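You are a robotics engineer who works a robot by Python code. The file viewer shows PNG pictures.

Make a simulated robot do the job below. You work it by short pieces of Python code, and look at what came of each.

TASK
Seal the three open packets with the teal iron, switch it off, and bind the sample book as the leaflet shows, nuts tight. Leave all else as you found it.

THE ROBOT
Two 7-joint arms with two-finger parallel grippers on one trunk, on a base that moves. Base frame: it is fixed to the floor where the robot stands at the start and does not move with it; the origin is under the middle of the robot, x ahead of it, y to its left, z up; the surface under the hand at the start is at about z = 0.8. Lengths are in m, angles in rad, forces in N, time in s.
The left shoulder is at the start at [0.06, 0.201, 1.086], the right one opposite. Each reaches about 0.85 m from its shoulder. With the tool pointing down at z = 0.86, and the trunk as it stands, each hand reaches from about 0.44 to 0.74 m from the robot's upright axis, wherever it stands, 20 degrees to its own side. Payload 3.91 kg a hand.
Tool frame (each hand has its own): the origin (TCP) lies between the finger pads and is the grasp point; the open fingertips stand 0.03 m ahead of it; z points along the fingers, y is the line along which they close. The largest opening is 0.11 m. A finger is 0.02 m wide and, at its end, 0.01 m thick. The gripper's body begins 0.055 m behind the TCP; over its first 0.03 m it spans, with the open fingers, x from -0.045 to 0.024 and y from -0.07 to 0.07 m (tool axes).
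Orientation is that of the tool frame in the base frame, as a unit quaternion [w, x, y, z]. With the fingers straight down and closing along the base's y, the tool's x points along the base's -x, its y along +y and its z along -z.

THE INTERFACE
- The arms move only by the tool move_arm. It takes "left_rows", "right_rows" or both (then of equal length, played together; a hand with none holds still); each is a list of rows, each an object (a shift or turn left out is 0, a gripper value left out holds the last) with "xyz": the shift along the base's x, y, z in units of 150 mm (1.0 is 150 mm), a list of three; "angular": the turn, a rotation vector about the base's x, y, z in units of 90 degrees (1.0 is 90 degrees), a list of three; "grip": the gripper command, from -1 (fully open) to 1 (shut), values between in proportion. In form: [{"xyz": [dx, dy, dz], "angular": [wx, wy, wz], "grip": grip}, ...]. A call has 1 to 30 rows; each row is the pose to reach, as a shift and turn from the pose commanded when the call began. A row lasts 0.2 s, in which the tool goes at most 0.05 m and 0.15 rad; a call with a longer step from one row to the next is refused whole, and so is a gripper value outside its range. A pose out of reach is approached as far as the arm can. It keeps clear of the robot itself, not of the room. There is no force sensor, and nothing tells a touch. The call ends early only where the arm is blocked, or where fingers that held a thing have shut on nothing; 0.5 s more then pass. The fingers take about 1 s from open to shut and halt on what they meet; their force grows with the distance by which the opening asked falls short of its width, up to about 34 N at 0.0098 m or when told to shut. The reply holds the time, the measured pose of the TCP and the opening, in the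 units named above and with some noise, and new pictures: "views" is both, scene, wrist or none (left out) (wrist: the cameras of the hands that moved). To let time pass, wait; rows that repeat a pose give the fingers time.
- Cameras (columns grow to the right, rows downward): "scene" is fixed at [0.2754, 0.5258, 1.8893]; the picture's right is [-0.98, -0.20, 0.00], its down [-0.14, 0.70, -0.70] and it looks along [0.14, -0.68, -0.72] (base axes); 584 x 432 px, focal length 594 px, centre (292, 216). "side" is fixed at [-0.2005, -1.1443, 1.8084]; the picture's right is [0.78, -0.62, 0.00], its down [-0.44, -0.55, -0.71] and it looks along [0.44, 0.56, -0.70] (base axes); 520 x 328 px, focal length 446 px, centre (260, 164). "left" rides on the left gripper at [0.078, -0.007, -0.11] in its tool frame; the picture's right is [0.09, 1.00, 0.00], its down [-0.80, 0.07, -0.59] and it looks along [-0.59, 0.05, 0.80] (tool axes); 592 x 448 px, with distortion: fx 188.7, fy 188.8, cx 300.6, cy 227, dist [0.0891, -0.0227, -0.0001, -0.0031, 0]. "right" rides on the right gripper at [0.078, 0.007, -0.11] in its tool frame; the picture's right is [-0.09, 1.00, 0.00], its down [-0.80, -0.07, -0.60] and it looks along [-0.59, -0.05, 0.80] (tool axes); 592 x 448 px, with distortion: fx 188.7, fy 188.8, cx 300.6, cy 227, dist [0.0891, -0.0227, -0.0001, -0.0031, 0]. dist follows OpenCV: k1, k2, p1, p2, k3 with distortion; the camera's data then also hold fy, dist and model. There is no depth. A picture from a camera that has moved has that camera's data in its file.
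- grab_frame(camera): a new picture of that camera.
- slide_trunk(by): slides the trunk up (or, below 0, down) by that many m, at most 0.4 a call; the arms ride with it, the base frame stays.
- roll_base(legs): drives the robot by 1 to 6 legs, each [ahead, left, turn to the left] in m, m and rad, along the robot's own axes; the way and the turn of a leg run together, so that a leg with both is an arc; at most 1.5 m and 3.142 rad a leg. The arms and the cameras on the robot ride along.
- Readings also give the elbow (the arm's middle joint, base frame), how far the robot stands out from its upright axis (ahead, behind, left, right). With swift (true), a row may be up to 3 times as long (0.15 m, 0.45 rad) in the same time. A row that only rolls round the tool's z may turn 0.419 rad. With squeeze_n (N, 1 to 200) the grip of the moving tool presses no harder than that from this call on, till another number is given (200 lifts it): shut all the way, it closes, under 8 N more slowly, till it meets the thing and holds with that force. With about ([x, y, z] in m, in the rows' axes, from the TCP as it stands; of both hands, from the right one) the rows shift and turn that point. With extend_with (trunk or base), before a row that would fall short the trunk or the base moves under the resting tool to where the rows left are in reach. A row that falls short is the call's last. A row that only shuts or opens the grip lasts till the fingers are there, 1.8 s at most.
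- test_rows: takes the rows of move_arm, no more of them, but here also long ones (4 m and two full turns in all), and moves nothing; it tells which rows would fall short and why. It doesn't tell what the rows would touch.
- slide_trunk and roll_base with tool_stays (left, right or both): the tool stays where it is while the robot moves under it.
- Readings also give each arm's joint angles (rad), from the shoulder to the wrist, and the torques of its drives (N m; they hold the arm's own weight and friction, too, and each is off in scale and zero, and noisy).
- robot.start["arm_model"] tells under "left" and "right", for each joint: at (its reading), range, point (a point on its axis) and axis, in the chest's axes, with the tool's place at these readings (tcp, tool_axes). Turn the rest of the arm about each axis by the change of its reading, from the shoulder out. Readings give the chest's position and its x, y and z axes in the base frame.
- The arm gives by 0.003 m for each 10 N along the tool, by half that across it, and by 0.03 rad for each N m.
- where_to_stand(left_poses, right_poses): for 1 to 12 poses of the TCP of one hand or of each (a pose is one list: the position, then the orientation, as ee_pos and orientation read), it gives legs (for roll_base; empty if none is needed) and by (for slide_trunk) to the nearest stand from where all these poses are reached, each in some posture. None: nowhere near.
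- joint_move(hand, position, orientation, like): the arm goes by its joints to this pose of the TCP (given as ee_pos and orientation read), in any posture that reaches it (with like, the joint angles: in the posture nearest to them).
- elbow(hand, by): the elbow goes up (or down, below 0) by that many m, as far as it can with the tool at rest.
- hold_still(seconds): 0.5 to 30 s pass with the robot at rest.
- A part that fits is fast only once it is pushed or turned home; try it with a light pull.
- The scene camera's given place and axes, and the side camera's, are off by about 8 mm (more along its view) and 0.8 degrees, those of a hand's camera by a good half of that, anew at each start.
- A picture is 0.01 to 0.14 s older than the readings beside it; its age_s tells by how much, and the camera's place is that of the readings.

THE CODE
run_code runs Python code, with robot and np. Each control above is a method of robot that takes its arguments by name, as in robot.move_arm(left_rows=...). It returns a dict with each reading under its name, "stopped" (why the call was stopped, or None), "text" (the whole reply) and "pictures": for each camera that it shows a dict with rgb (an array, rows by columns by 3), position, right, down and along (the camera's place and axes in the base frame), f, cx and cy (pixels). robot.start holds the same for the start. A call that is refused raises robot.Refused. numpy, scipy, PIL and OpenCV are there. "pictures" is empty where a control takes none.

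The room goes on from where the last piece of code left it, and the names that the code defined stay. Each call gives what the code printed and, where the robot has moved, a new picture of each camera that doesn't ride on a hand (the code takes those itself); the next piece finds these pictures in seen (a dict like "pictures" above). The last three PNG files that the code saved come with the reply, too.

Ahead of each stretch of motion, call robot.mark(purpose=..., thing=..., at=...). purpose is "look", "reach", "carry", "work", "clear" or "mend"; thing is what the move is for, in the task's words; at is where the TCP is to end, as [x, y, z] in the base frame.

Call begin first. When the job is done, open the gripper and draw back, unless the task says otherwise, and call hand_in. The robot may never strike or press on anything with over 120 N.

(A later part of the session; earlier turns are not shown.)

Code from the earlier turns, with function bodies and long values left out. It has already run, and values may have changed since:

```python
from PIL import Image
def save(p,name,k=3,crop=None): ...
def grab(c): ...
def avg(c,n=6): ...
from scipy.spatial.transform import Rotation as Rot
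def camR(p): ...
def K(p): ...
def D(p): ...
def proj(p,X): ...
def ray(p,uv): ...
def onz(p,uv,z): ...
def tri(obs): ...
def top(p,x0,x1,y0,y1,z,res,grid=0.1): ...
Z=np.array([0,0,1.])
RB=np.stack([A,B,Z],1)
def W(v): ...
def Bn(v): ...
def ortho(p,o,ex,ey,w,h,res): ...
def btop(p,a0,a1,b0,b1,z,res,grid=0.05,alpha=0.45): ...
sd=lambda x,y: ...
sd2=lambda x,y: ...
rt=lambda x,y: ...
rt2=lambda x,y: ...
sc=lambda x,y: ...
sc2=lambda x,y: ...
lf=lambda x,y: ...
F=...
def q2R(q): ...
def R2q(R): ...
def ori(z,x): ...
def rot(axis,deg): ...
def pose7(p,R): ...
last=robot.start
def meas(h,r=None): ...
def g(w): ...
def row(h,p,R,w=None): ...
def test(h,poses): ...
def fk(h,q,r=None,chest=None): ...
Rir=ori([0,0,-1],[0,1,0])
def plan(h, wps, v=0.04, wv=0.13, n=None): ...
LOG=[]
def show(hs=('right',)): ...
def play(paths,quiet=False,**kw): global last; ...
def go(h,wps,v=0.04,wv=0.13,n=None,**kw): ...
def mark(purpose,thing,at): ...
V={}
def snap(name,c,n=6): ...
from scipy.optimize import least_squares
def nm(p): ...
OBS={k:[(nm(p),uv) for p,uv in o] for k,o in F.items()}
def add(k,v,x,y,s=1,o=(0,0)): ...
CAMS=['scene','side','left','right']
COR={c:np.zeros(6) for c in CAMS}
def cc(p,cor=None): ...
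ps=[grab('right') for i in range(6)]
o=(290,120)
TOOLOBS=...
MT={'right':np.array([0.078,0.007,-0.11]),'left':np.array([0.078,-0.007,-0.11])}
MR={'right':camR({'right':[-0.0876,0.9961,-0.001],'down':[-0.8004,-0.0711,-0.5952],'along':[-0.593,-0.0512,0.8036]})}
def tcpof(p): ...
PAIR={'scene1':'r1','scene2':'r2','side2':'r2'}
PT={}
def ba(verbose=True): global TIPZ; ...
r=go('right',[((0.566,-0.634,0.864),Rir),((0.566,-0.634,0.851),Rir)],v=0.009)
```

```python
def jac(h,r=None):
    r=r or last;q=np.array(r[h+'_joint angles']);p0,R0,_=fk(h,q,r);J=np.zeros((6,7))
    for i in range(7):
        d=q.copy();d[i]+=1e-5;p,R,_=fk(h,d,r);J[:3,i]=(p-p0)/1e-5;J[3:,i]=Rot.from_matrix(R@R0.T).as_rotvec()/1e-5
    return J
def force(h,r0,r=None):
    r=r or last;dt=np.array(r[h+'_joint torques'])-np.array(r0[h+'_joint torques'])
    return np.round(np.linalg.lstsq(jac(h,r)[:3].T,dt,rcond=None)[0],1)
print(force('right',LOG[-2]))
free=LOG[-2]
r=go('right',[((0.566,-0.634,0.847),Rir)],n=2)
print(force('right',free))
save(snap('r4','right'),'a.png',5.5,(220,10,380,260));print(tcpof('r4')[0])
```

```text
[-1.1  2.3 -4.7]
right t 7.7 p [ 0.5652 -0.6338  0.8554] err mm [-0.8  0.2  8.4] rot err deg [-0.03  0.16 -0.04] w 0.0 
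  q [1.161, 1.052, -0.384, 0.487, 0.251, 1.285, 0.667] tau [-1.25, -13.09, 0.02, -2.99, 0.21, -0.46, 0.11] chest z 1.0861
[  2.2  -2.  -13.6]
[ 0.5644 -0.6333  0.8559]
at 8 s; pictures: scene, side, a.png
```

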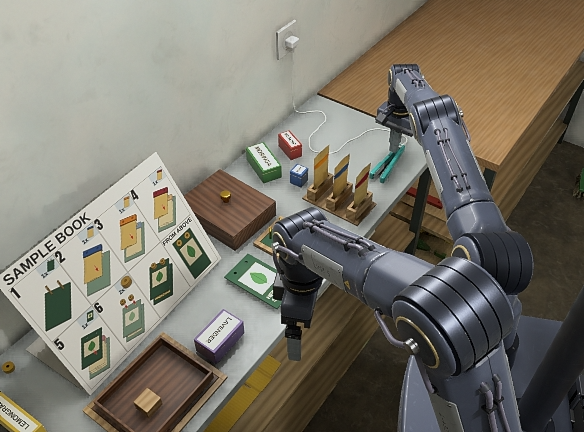

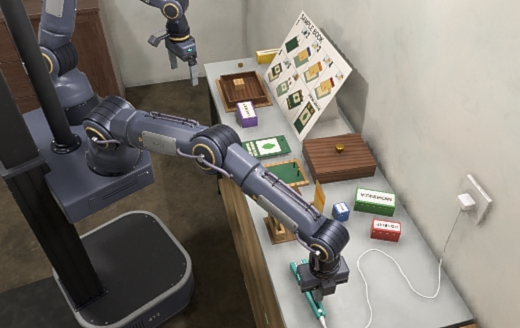

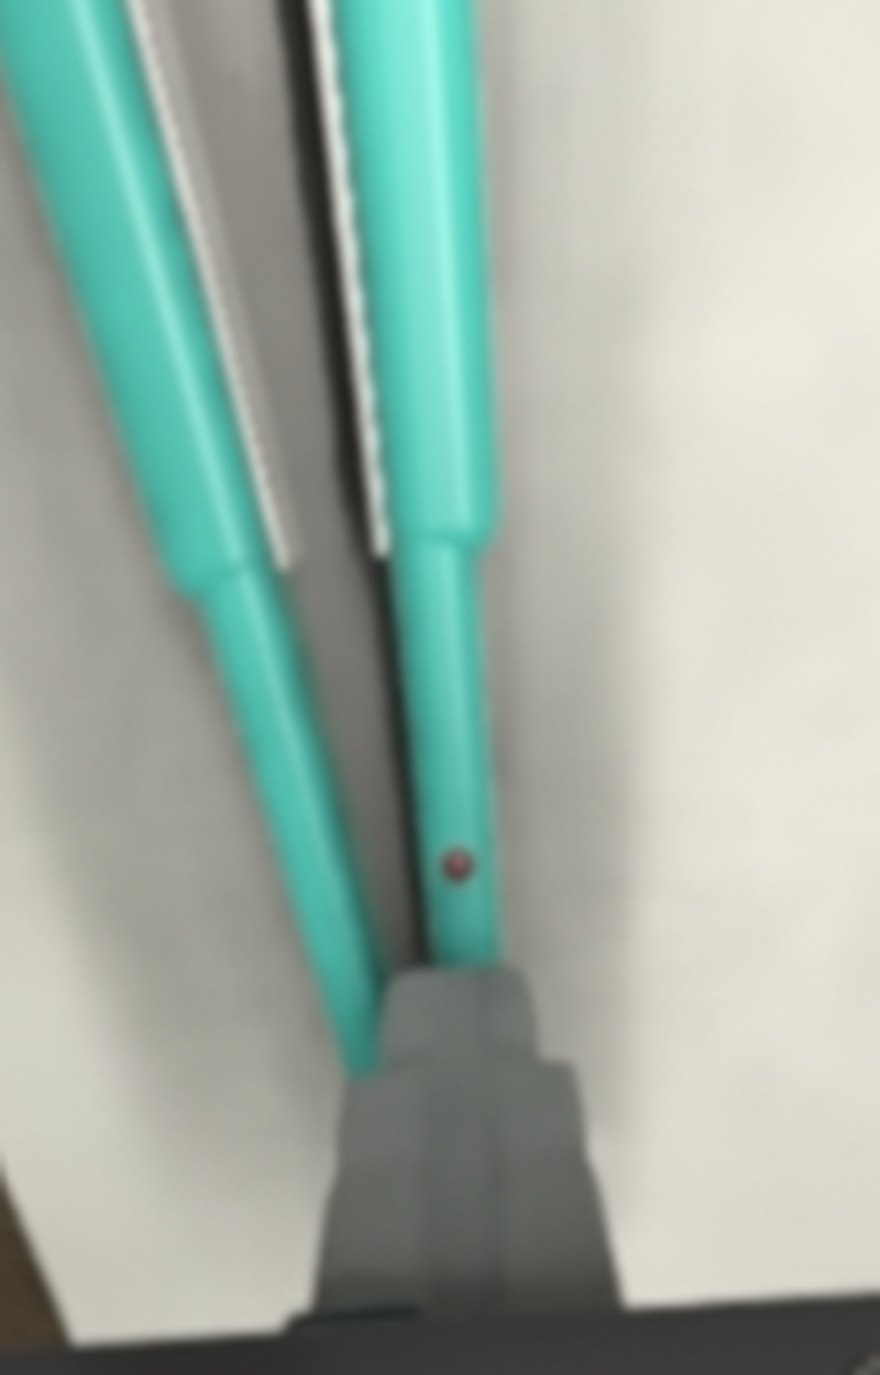

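```python
def hold(s):
    global last
    last=robot.hold_still(seconds=s);LOG.append(last);return last
def px(p,u,v,r=1): return np.round(np.asarray(p['rgb'],float)[int(v)-r:int(v)+r+1,int(u)-r:int(u)+r+1].mean((0,1)))
print(px(V['r3'],303,168),px(V['r4'],303,167))
hold(1.5);show()
save(snap('r5','right'),'a.png',5.5,(220,10,380,260));print(px(V['r5'],303,167))
save(snap('scene5','scene'),'b.png',14,(260,5,330,85));save(snap('side5','side'),'c.png',14,(440,160,510,240))
```

```text
[101.  83.  80.] [107.  86.  84.]
right t 9.2 p [ 0.5653 -0.6336  0.8554] err mm [-0.7  0.4  8.4] rot err deg [-0.13  0.22 -0.04] w 0.0 
  q [1.159, 1.051, -0.384, 0.487, 0.251, 1.285, 0.668] tau [-2.26, -13.02, 0.09, -2.54, 0.33, -0.39, 0.07] chest z 1.086
[108.  87.  84.]
at 9 s; pictures: scene, side, a.png, b.png, c.png
```

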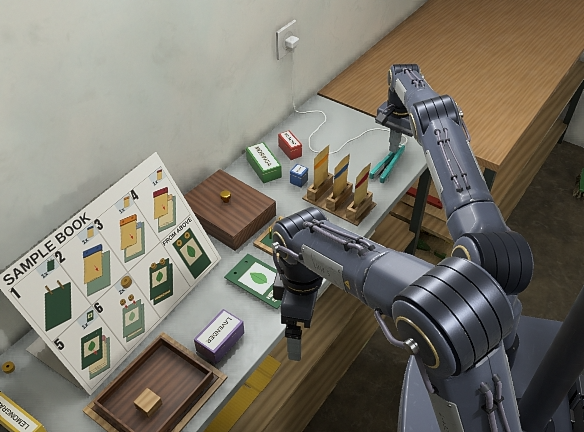

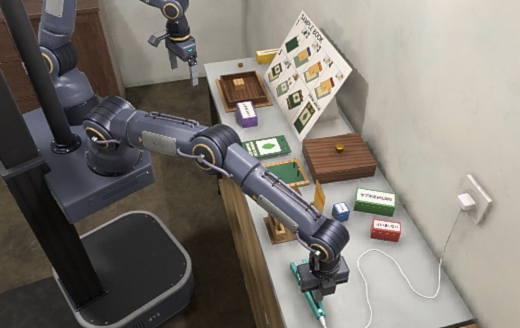

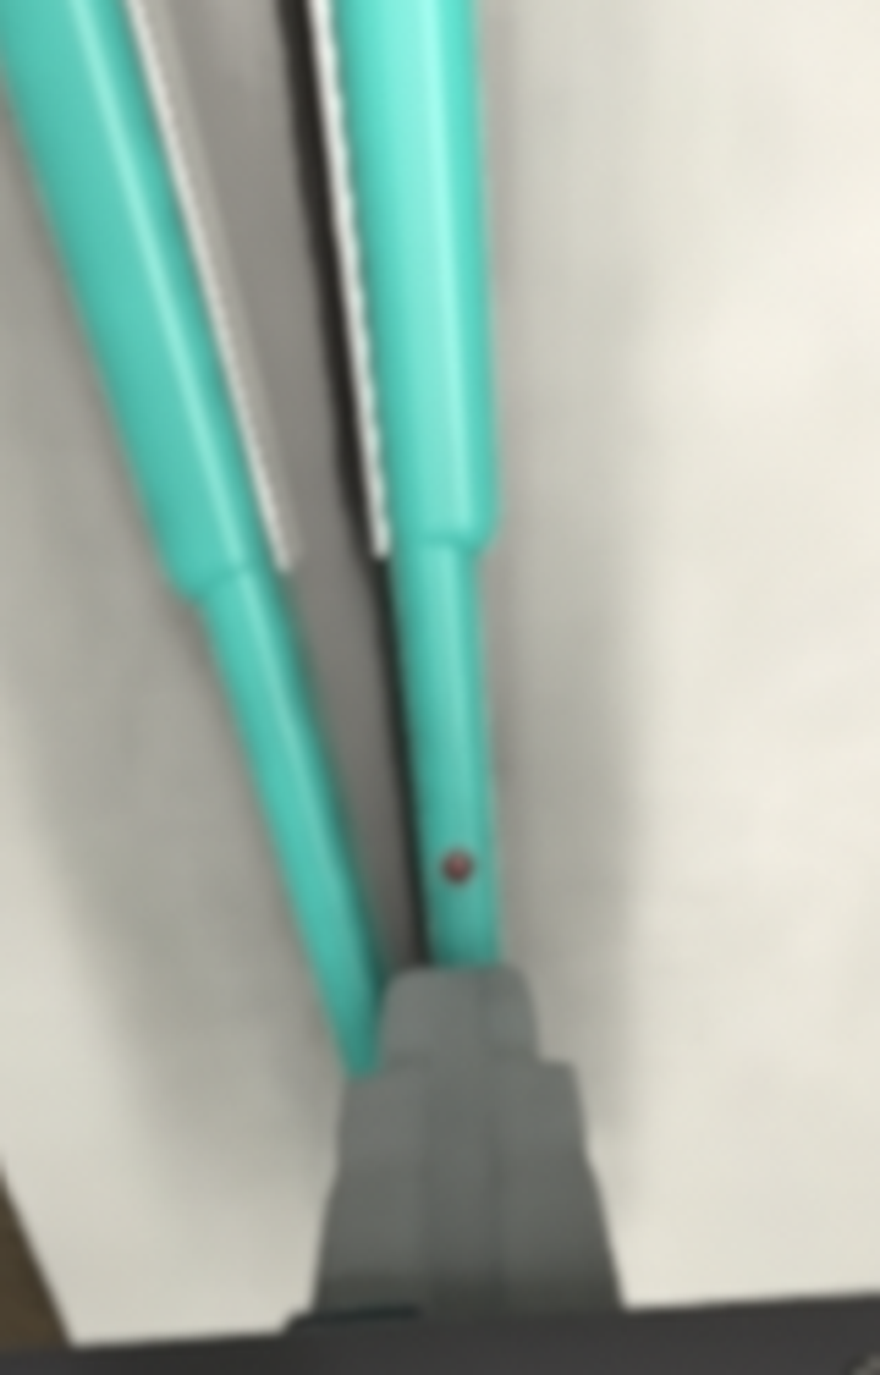

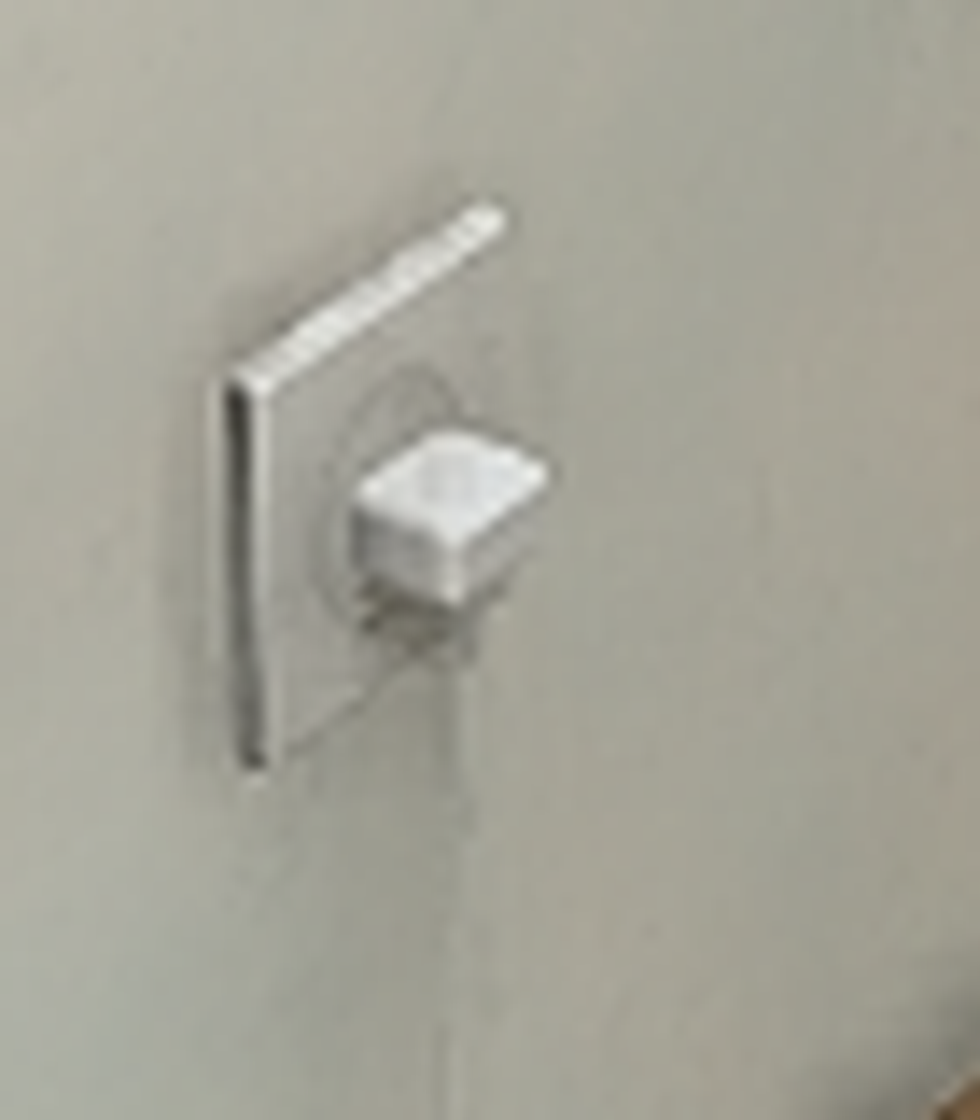

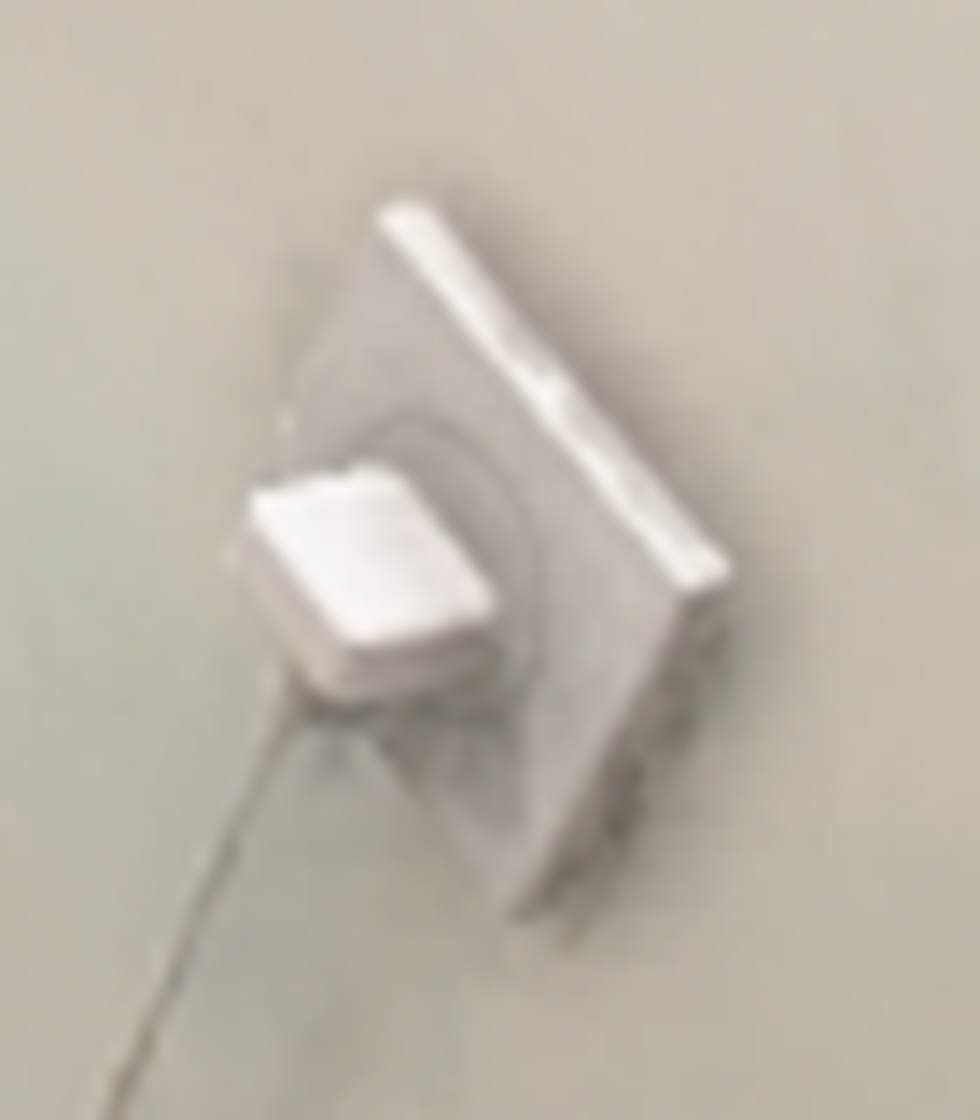

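```python
print(Bn(tri([(cc('r2'),np.array([220+500/5.5,10+815/5.5])),(cc('r4'),np.array([220+457/5.5,10+864/5.5]))])[0]))
mark('clear','teal iron (its button)',(0.565,-0.645,0.868))
r=go('right',[((0.566,-0.634,0.864),Rir),((0.566,-0.646,0.869),Rir)],v=0.012)
save(snap('r6','right',10),'a.png',14,(275,120,335,210));print(tcpof('r6')[0])
save(snap('scene6','scene',10),'b.png',20,(370,125,420,175));save(snap('side6','side',10),'c.png',20,(295,278,345,328))
```

```text
[ 0.5654 -0.6104  0.8225]
right t 10.4 p [ 0.5639 -0.6446  0.8686] err mm [-2.1  1.4 -0.4] rot err deg [ 0.12  0.19 -0.14] w 0.0 
  q [1.189, 1.073, -0.38, 0.384, 0.253, 1.365, 0.667] tau [-1.6, -21.61, -0.76, -6.63, -0.01, 0.03, 0.03] chest z 1.0869
[ 0.5635 -0.6437  0.8687]
at 10 s; pictures: scene, side, a.png, b.png, c.png
```

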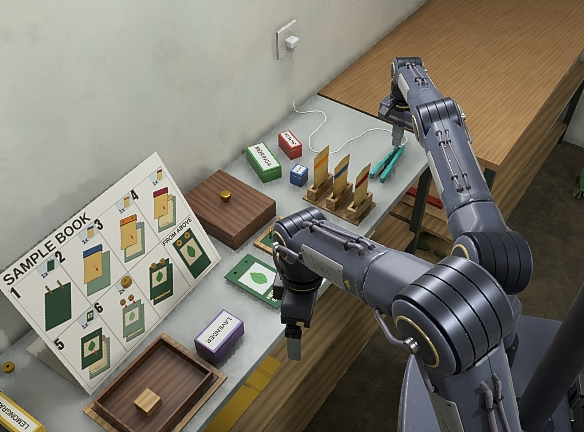

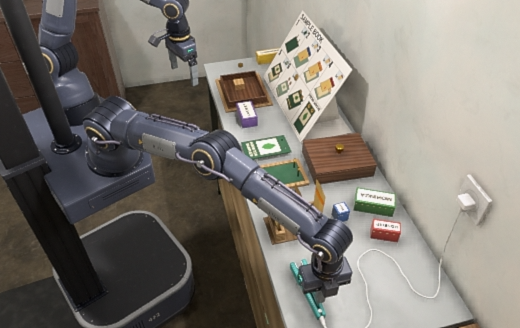

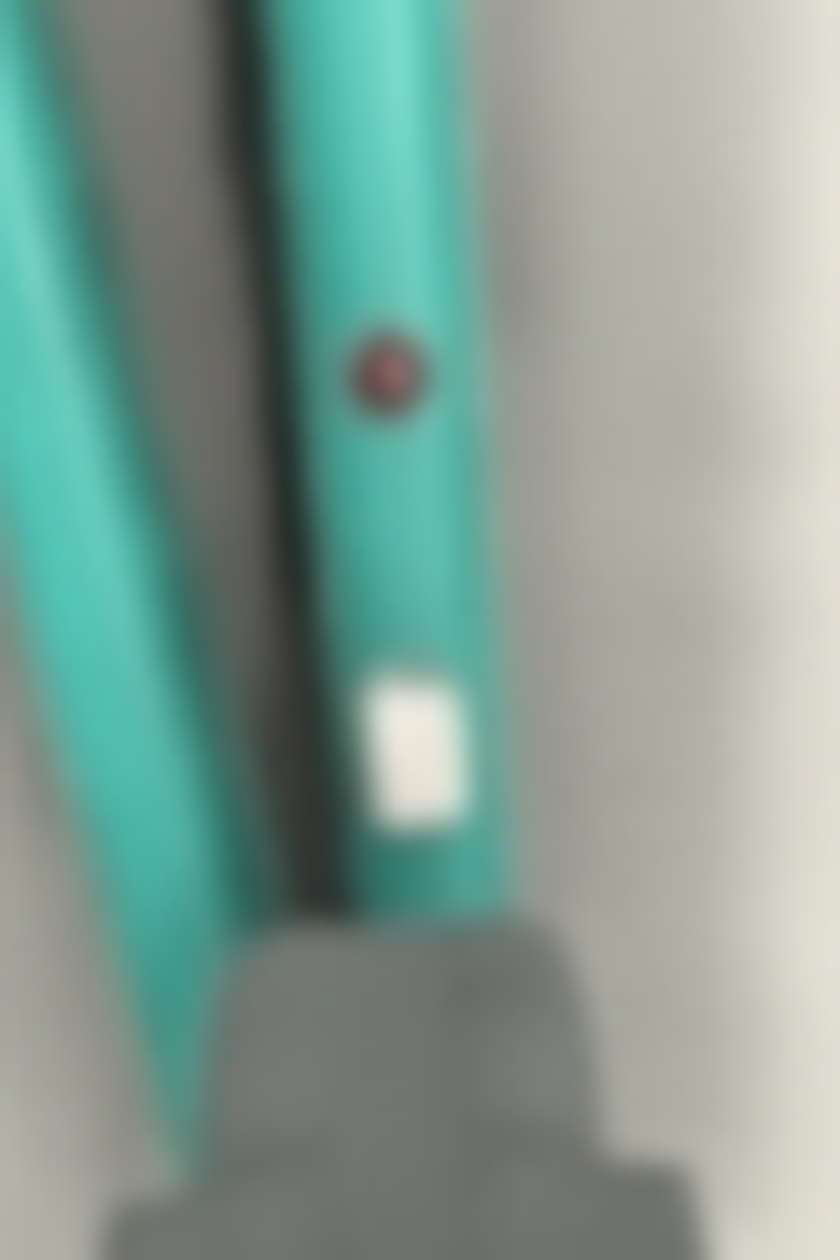

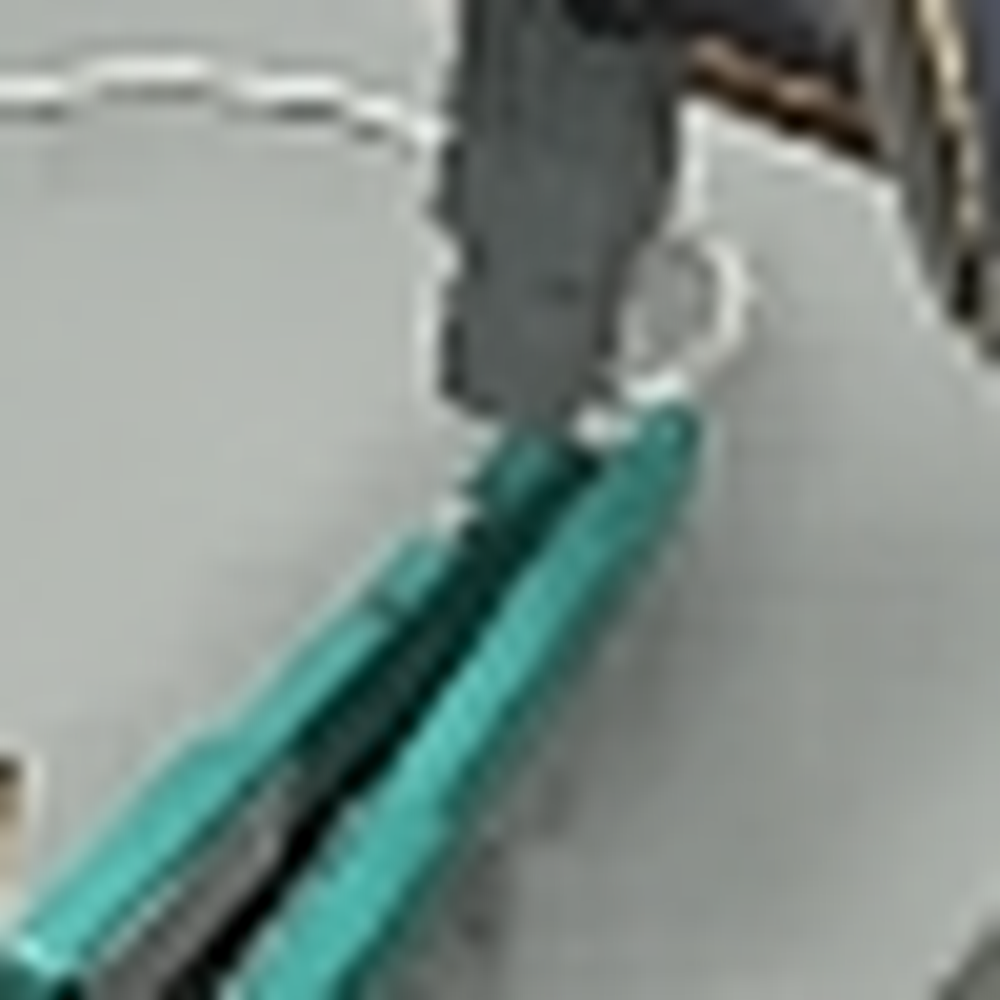

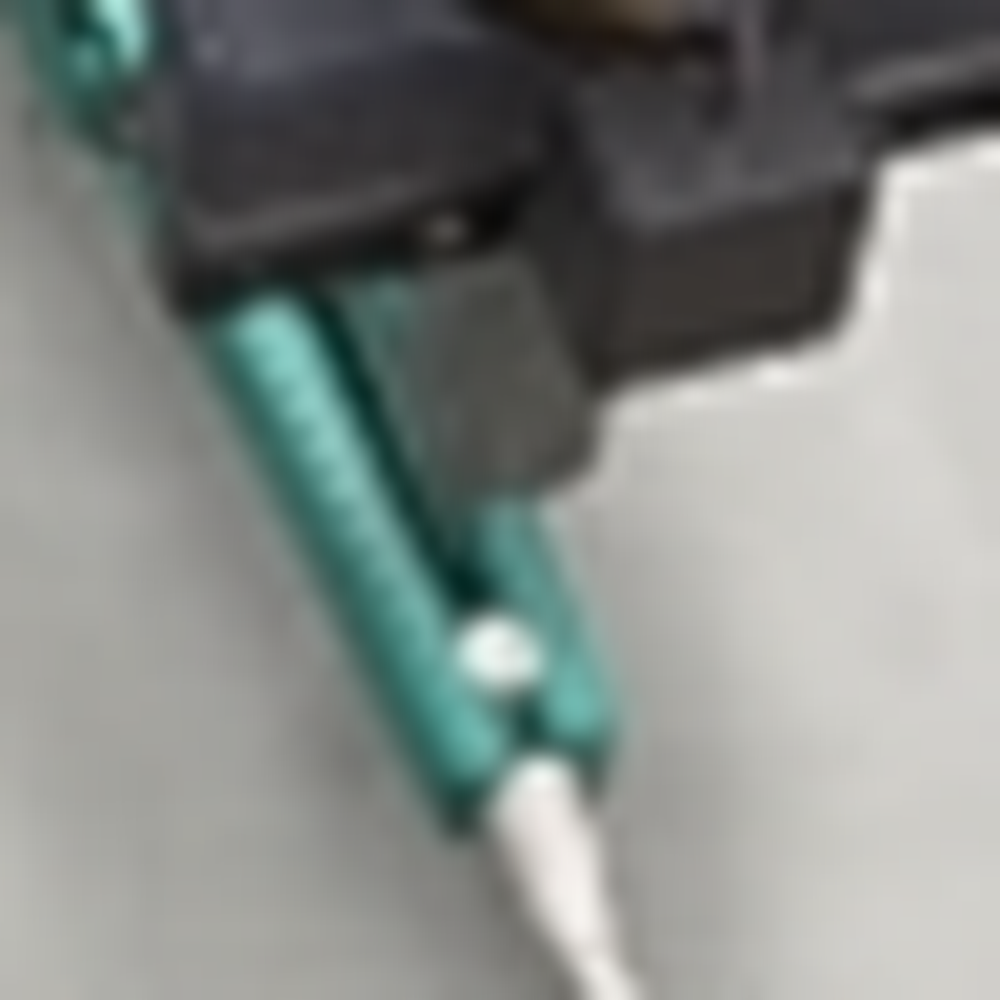

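```python
def crop(v,box,k,gain=1.0,gam=1.0):
    p=V[v] if isinstance(v,str) else v
    a=np.clip(255*(np.asarray(p['rgb'],float)/255*gain)**gam,0,255).astype(np.uint8)
    im=Image.fromarray(a).crop(box);return np.array(im.resize((int(im.width*k),int(im.height*k)),Image.BICUBIC))
def sv(a,n): Image.fromarray(a).save(n)
sv(np.hstack([crop(v,(380,135,410,170),16,1.1,0.7) for v in ['scene1','scene5','scene6']]),'a.png')
sv(np.hstack([crop(v,(304,283,334,318),16,1.0,0.8) for v in ['side1','side5','side6']]),'b.png')
add('led','r4',457,864,5.5,(220,10));add('led','r6',388,375,14,(275,120));add('button','r6',415,752,14,(275,120))
add('plF in','r4',380,556,5.5,(220,10));add('plN in','r4',286,570,5.5,(220,10))
ba(False)
for k in ['led','button','plF in','plN in','hinge','rack n-']: print(k,PT[k],[(v,np.round(proj(cc(v),W(PT[k]))-uv,1)) for v,uv in OBS[k]])
sv(np.vstack([btop(cc(v),0.545,0.585,-0.68,-0.58,0.825,0.0001,0.01,0.25) for v in ['r2','r6','side1','scene1']]),'c.png')
```

```text
scene [-1.8 -2.5  5.2] [-0.04  0.   -0.02]
side [ 8.6 -4.1 -6.4] [-0.04 -0.08 -0.44]
left [2.1 0.1 3.8] [-0.02  0.01 -0.13]
right [-2.5  3.6  9.4] [-0.21  0.25 -0.13]
tip z 0.030016340688790114 rms 0.7066384108801106
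led [ 0.5653 -0.6112  0.8197] [('r2', array([0.2, 0.1])), ('side0', array([ 0.2, -0. ])), ('scene1', array([-0.1, -0.2])), ('r4', array([-0.4, -0.6])), ('r6', array([0.1, 0.3]))]
button [ 0.5651 -0.631   0.8223] [('side0', array([-0.,  0.])), ('r2', array([-0.1, -0.2])), ('scene1', array([-0.1, -0.1])), ('r6', array([0. , 0.2]))]
plF in [ 0.5597 -0.5765  0.8166] [('r2', array([0.1, 0.2])), ('side0', array([0.4, 0.5])), ('right0', array([-0.3, -0.4])), ('scene1', array([-0.2,  0.2])), ('r4', array([-0. , -0.6]))]
plN in [ 0.5482 -0.5772  0.8152] [('r2', array([0.3, 0.2])), ('side0', array([-0.1,  0. ])), ('r4', array([-0.2, -0.2]))]
hinge [ 0.5582 -0.6648  0.8189] [('side0', array([ 0., -0.])), ('scene1', array([0., 0.]))]
rack n- [ 0.5044 -0.4393  0.8019] [('side0', array([-0.2, -0.2])), ('right0', array([ 0.1, -0.5])), ('r1', array([0.2, 0.1])), ('scene1', array([-0.6, -0.3]))]
at 10 s; pictures: a.png, b.png, c.png
```

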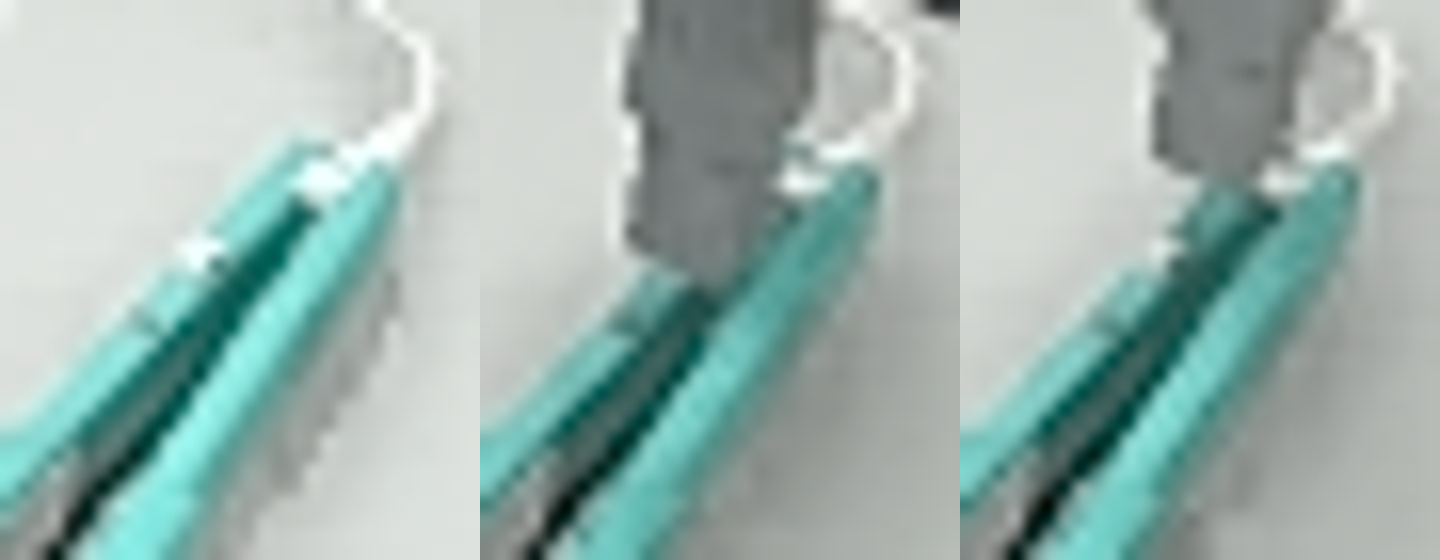

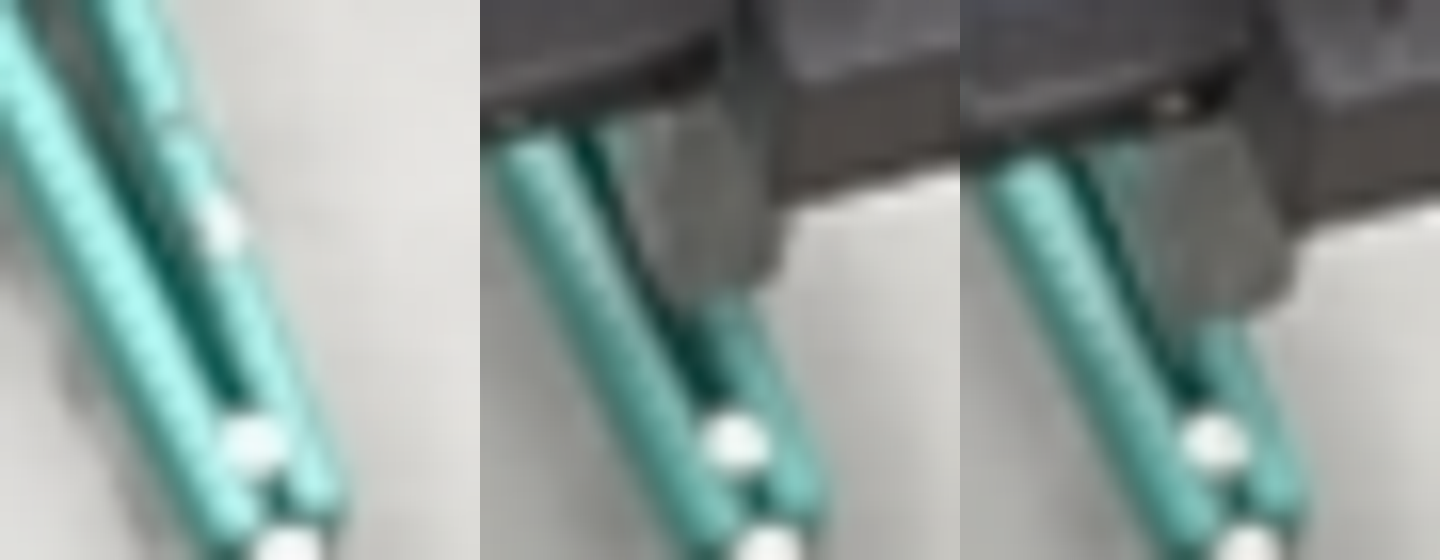

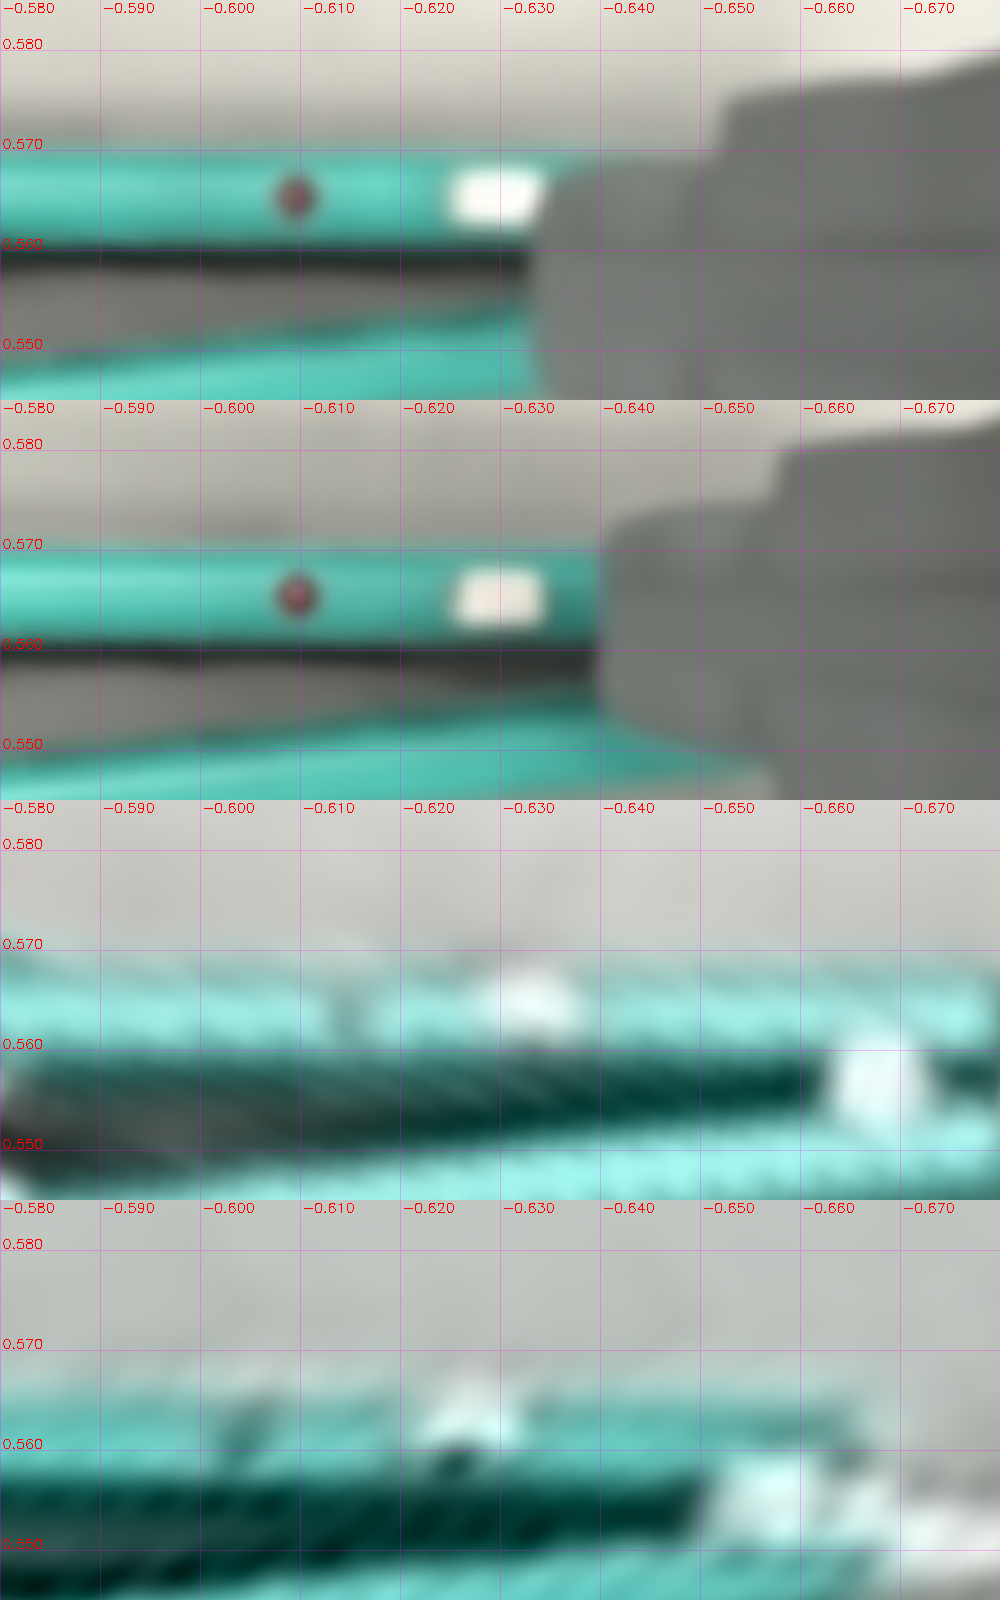

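```python
mark('work','teal iron (switch on)',(0.565,-0.626,0.855))
r=go('right',[((0.566,-0.635,0.863),Rir),((0.566,-0.635,0.849),Rir),((0.566,-0.635,0.8485),Rir),((0.566,-0.626,0.8485),Rir)],v=0.006)
print(force('right',free))
snap('r7','right');print(tcpof('r7')[0])
sv(np.vstack([btop(cc(v),0.525,0.585,-0.68,-0.54,0.82,0.0001,0.01,0.25) for v in ['r6','r7']]),'c.png')
```

```text
right t 12.3 p [ 0.5647 -0.6312  0.8547] err mm [-1.3 -5.2  6.2] rot err deg [-0.67  0.02 -0.14] w 0.0 
  q [1.14, 1.026, -0.389, 0.543, 0.243, 1.248, 0.672] tau [-5.12, -13.23, 1.5, -1.54, 1.04, 0.86, 0.12] chest z 1.086
[  0.7   7.6 -10.2]
[ 0.563  -0.6303  0.8557]
at 12 s; pictures: scene, side, c.png
```

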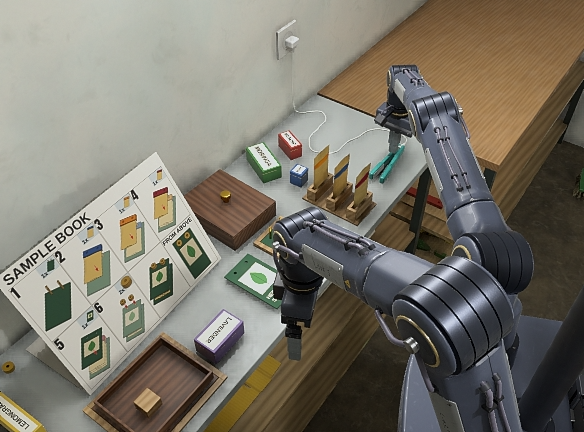

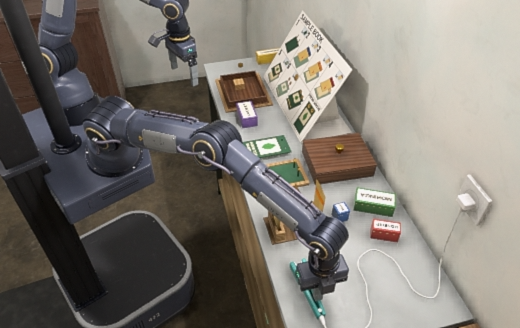

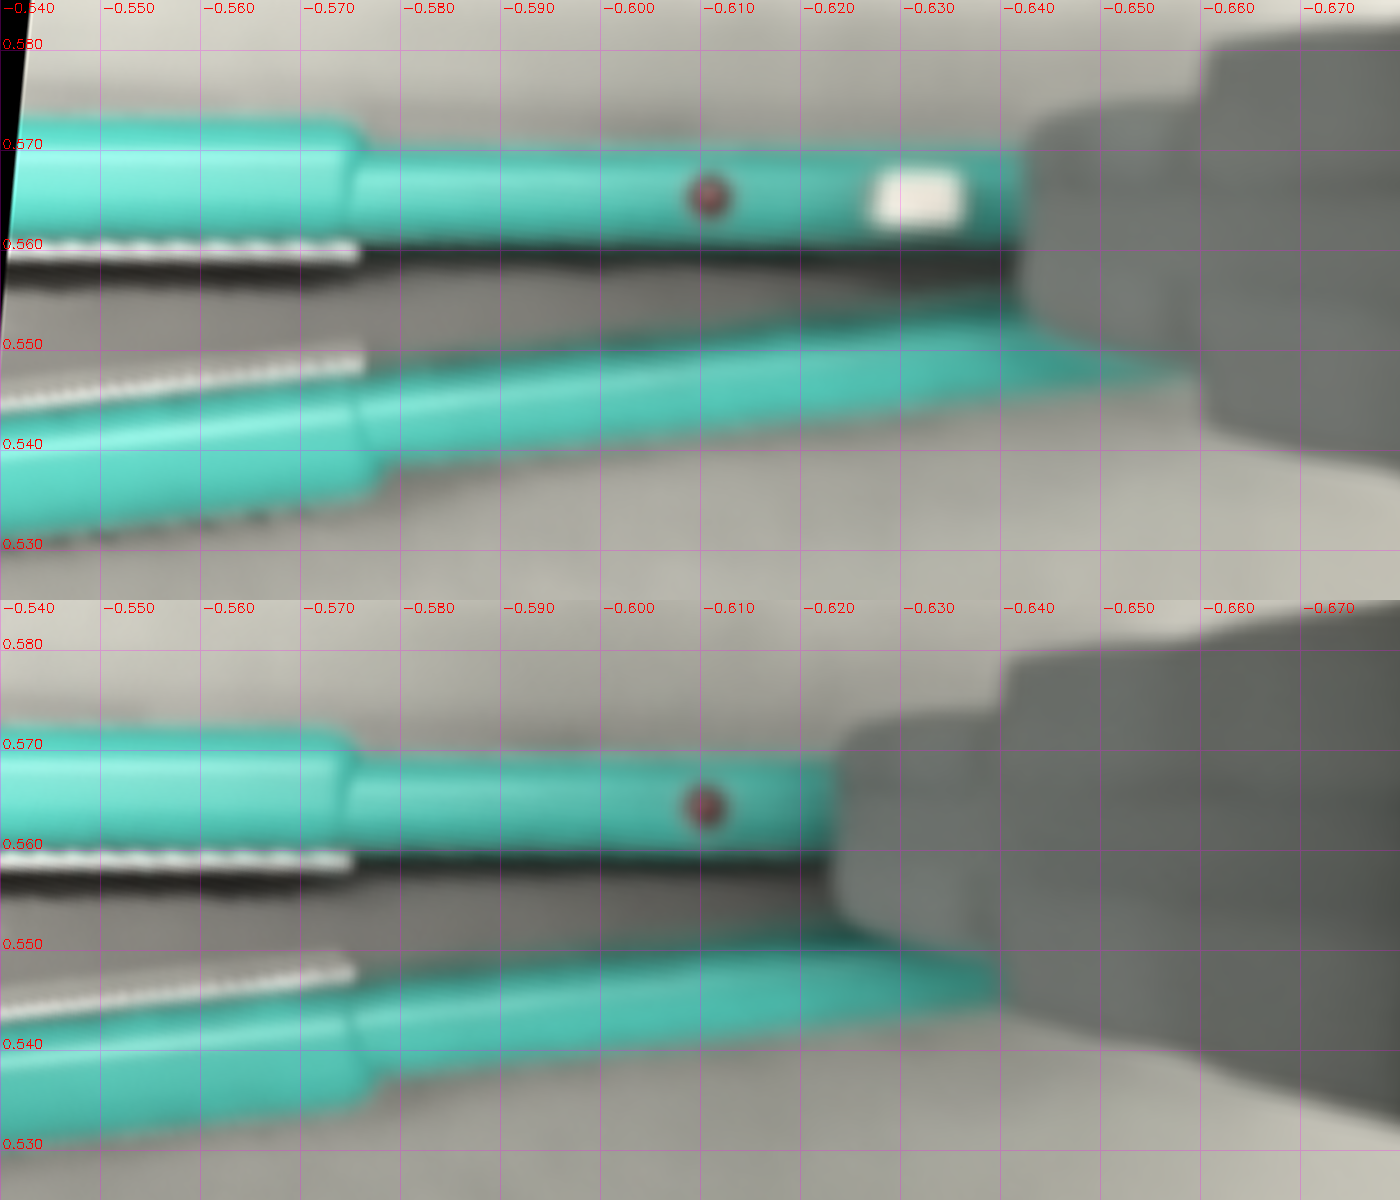

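```python
mark('work','teal iron (switch on)',(0.565,-0.643,0.855))
r=go('right',[((0.566,-0.645,0.8485),Rir)],v=0.005)
print(force('right',free))
snap('r8','right');print(tcpof('r8')[0])
sv(np.vstack([btop(cc(v),0.525,0.585,-0.68,-0.54,0.82,0.0001,0.01,0.25) for v in ['r7','r8']]),'c.png')
```

```text
right t 13.6 p [ 0.566  -0.6411  0.8546] err mm [0.  3.9 6.1] rot err deg [ 0.51 -0.06 -0.04] w 0.0 
  q [1.194, 1.103, -0.374, 0.367, 0.258, 1.354, 0.67] tau [1.67, -14.88, -1.64, -3.54, -0.87, -1.05, 0.09] chest z 1.086
[  0.   -6.7 -11.8]
[ 0.5649 -0.6406  0.8562]
at 14 s; pictures: scene, side, c.png
```

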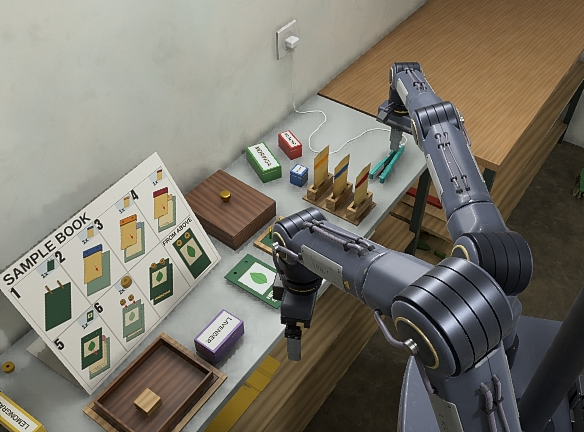

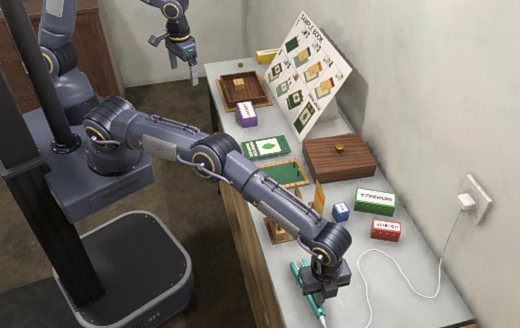

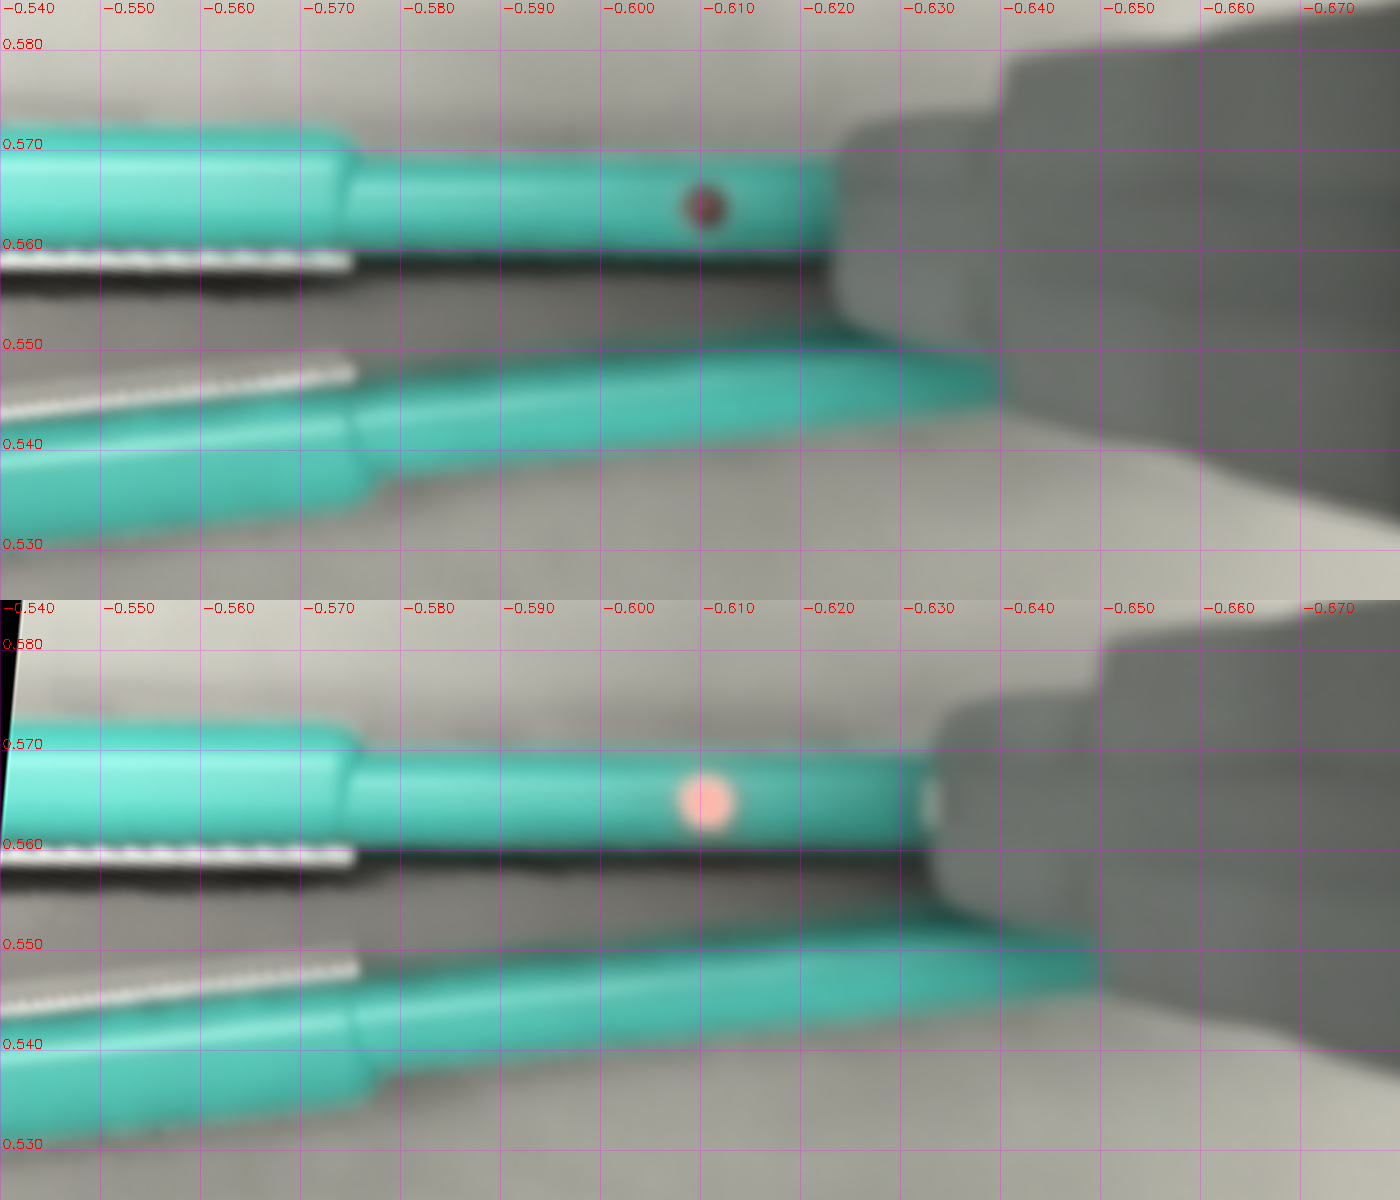

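```python
Rgi=rot(Z,3)@Rir
mark('reach','teal iron',(0.5555,-0.597,0.833))
r=go('right',[((0.566,-0.641,0.860),Rir,0.0),((0.564,-0.632,0.872),Rir,0.05),((0.557,-0.598,0.868),Rgi,0.05),((0.557,-0.598,0.8345),Rgi,0.05)],v=0.009)
snap('r9','right');print(tcpof('r9')[0])
save(V['r9'],'a.png',2.5)
sv(np.vstack([btop(cc(v),0.51,0.60,-0.65,-0.50,0.82,0.0001,0.01,0.25) for v in ['r9']]),'c.png')
```

```text
right t 16.2 p [ 0.5544 -0.5949  0.8328] err mm [-2.6  3.1 -1.7] rot err deg [0.02 0.26 0.01] w 0.0498 
  q [1.077, 0.941, -0.38, 0.817, 0.225, 1.08, 0.613] tau [-1.92, -19.89, -0.96, -5.95, 0.04, 0.01, 0.01] chest z 1.0868
[ 0.554  -0.5953  0.8355]
at 16 s; pictures: scene, side, a.png, c.png
```

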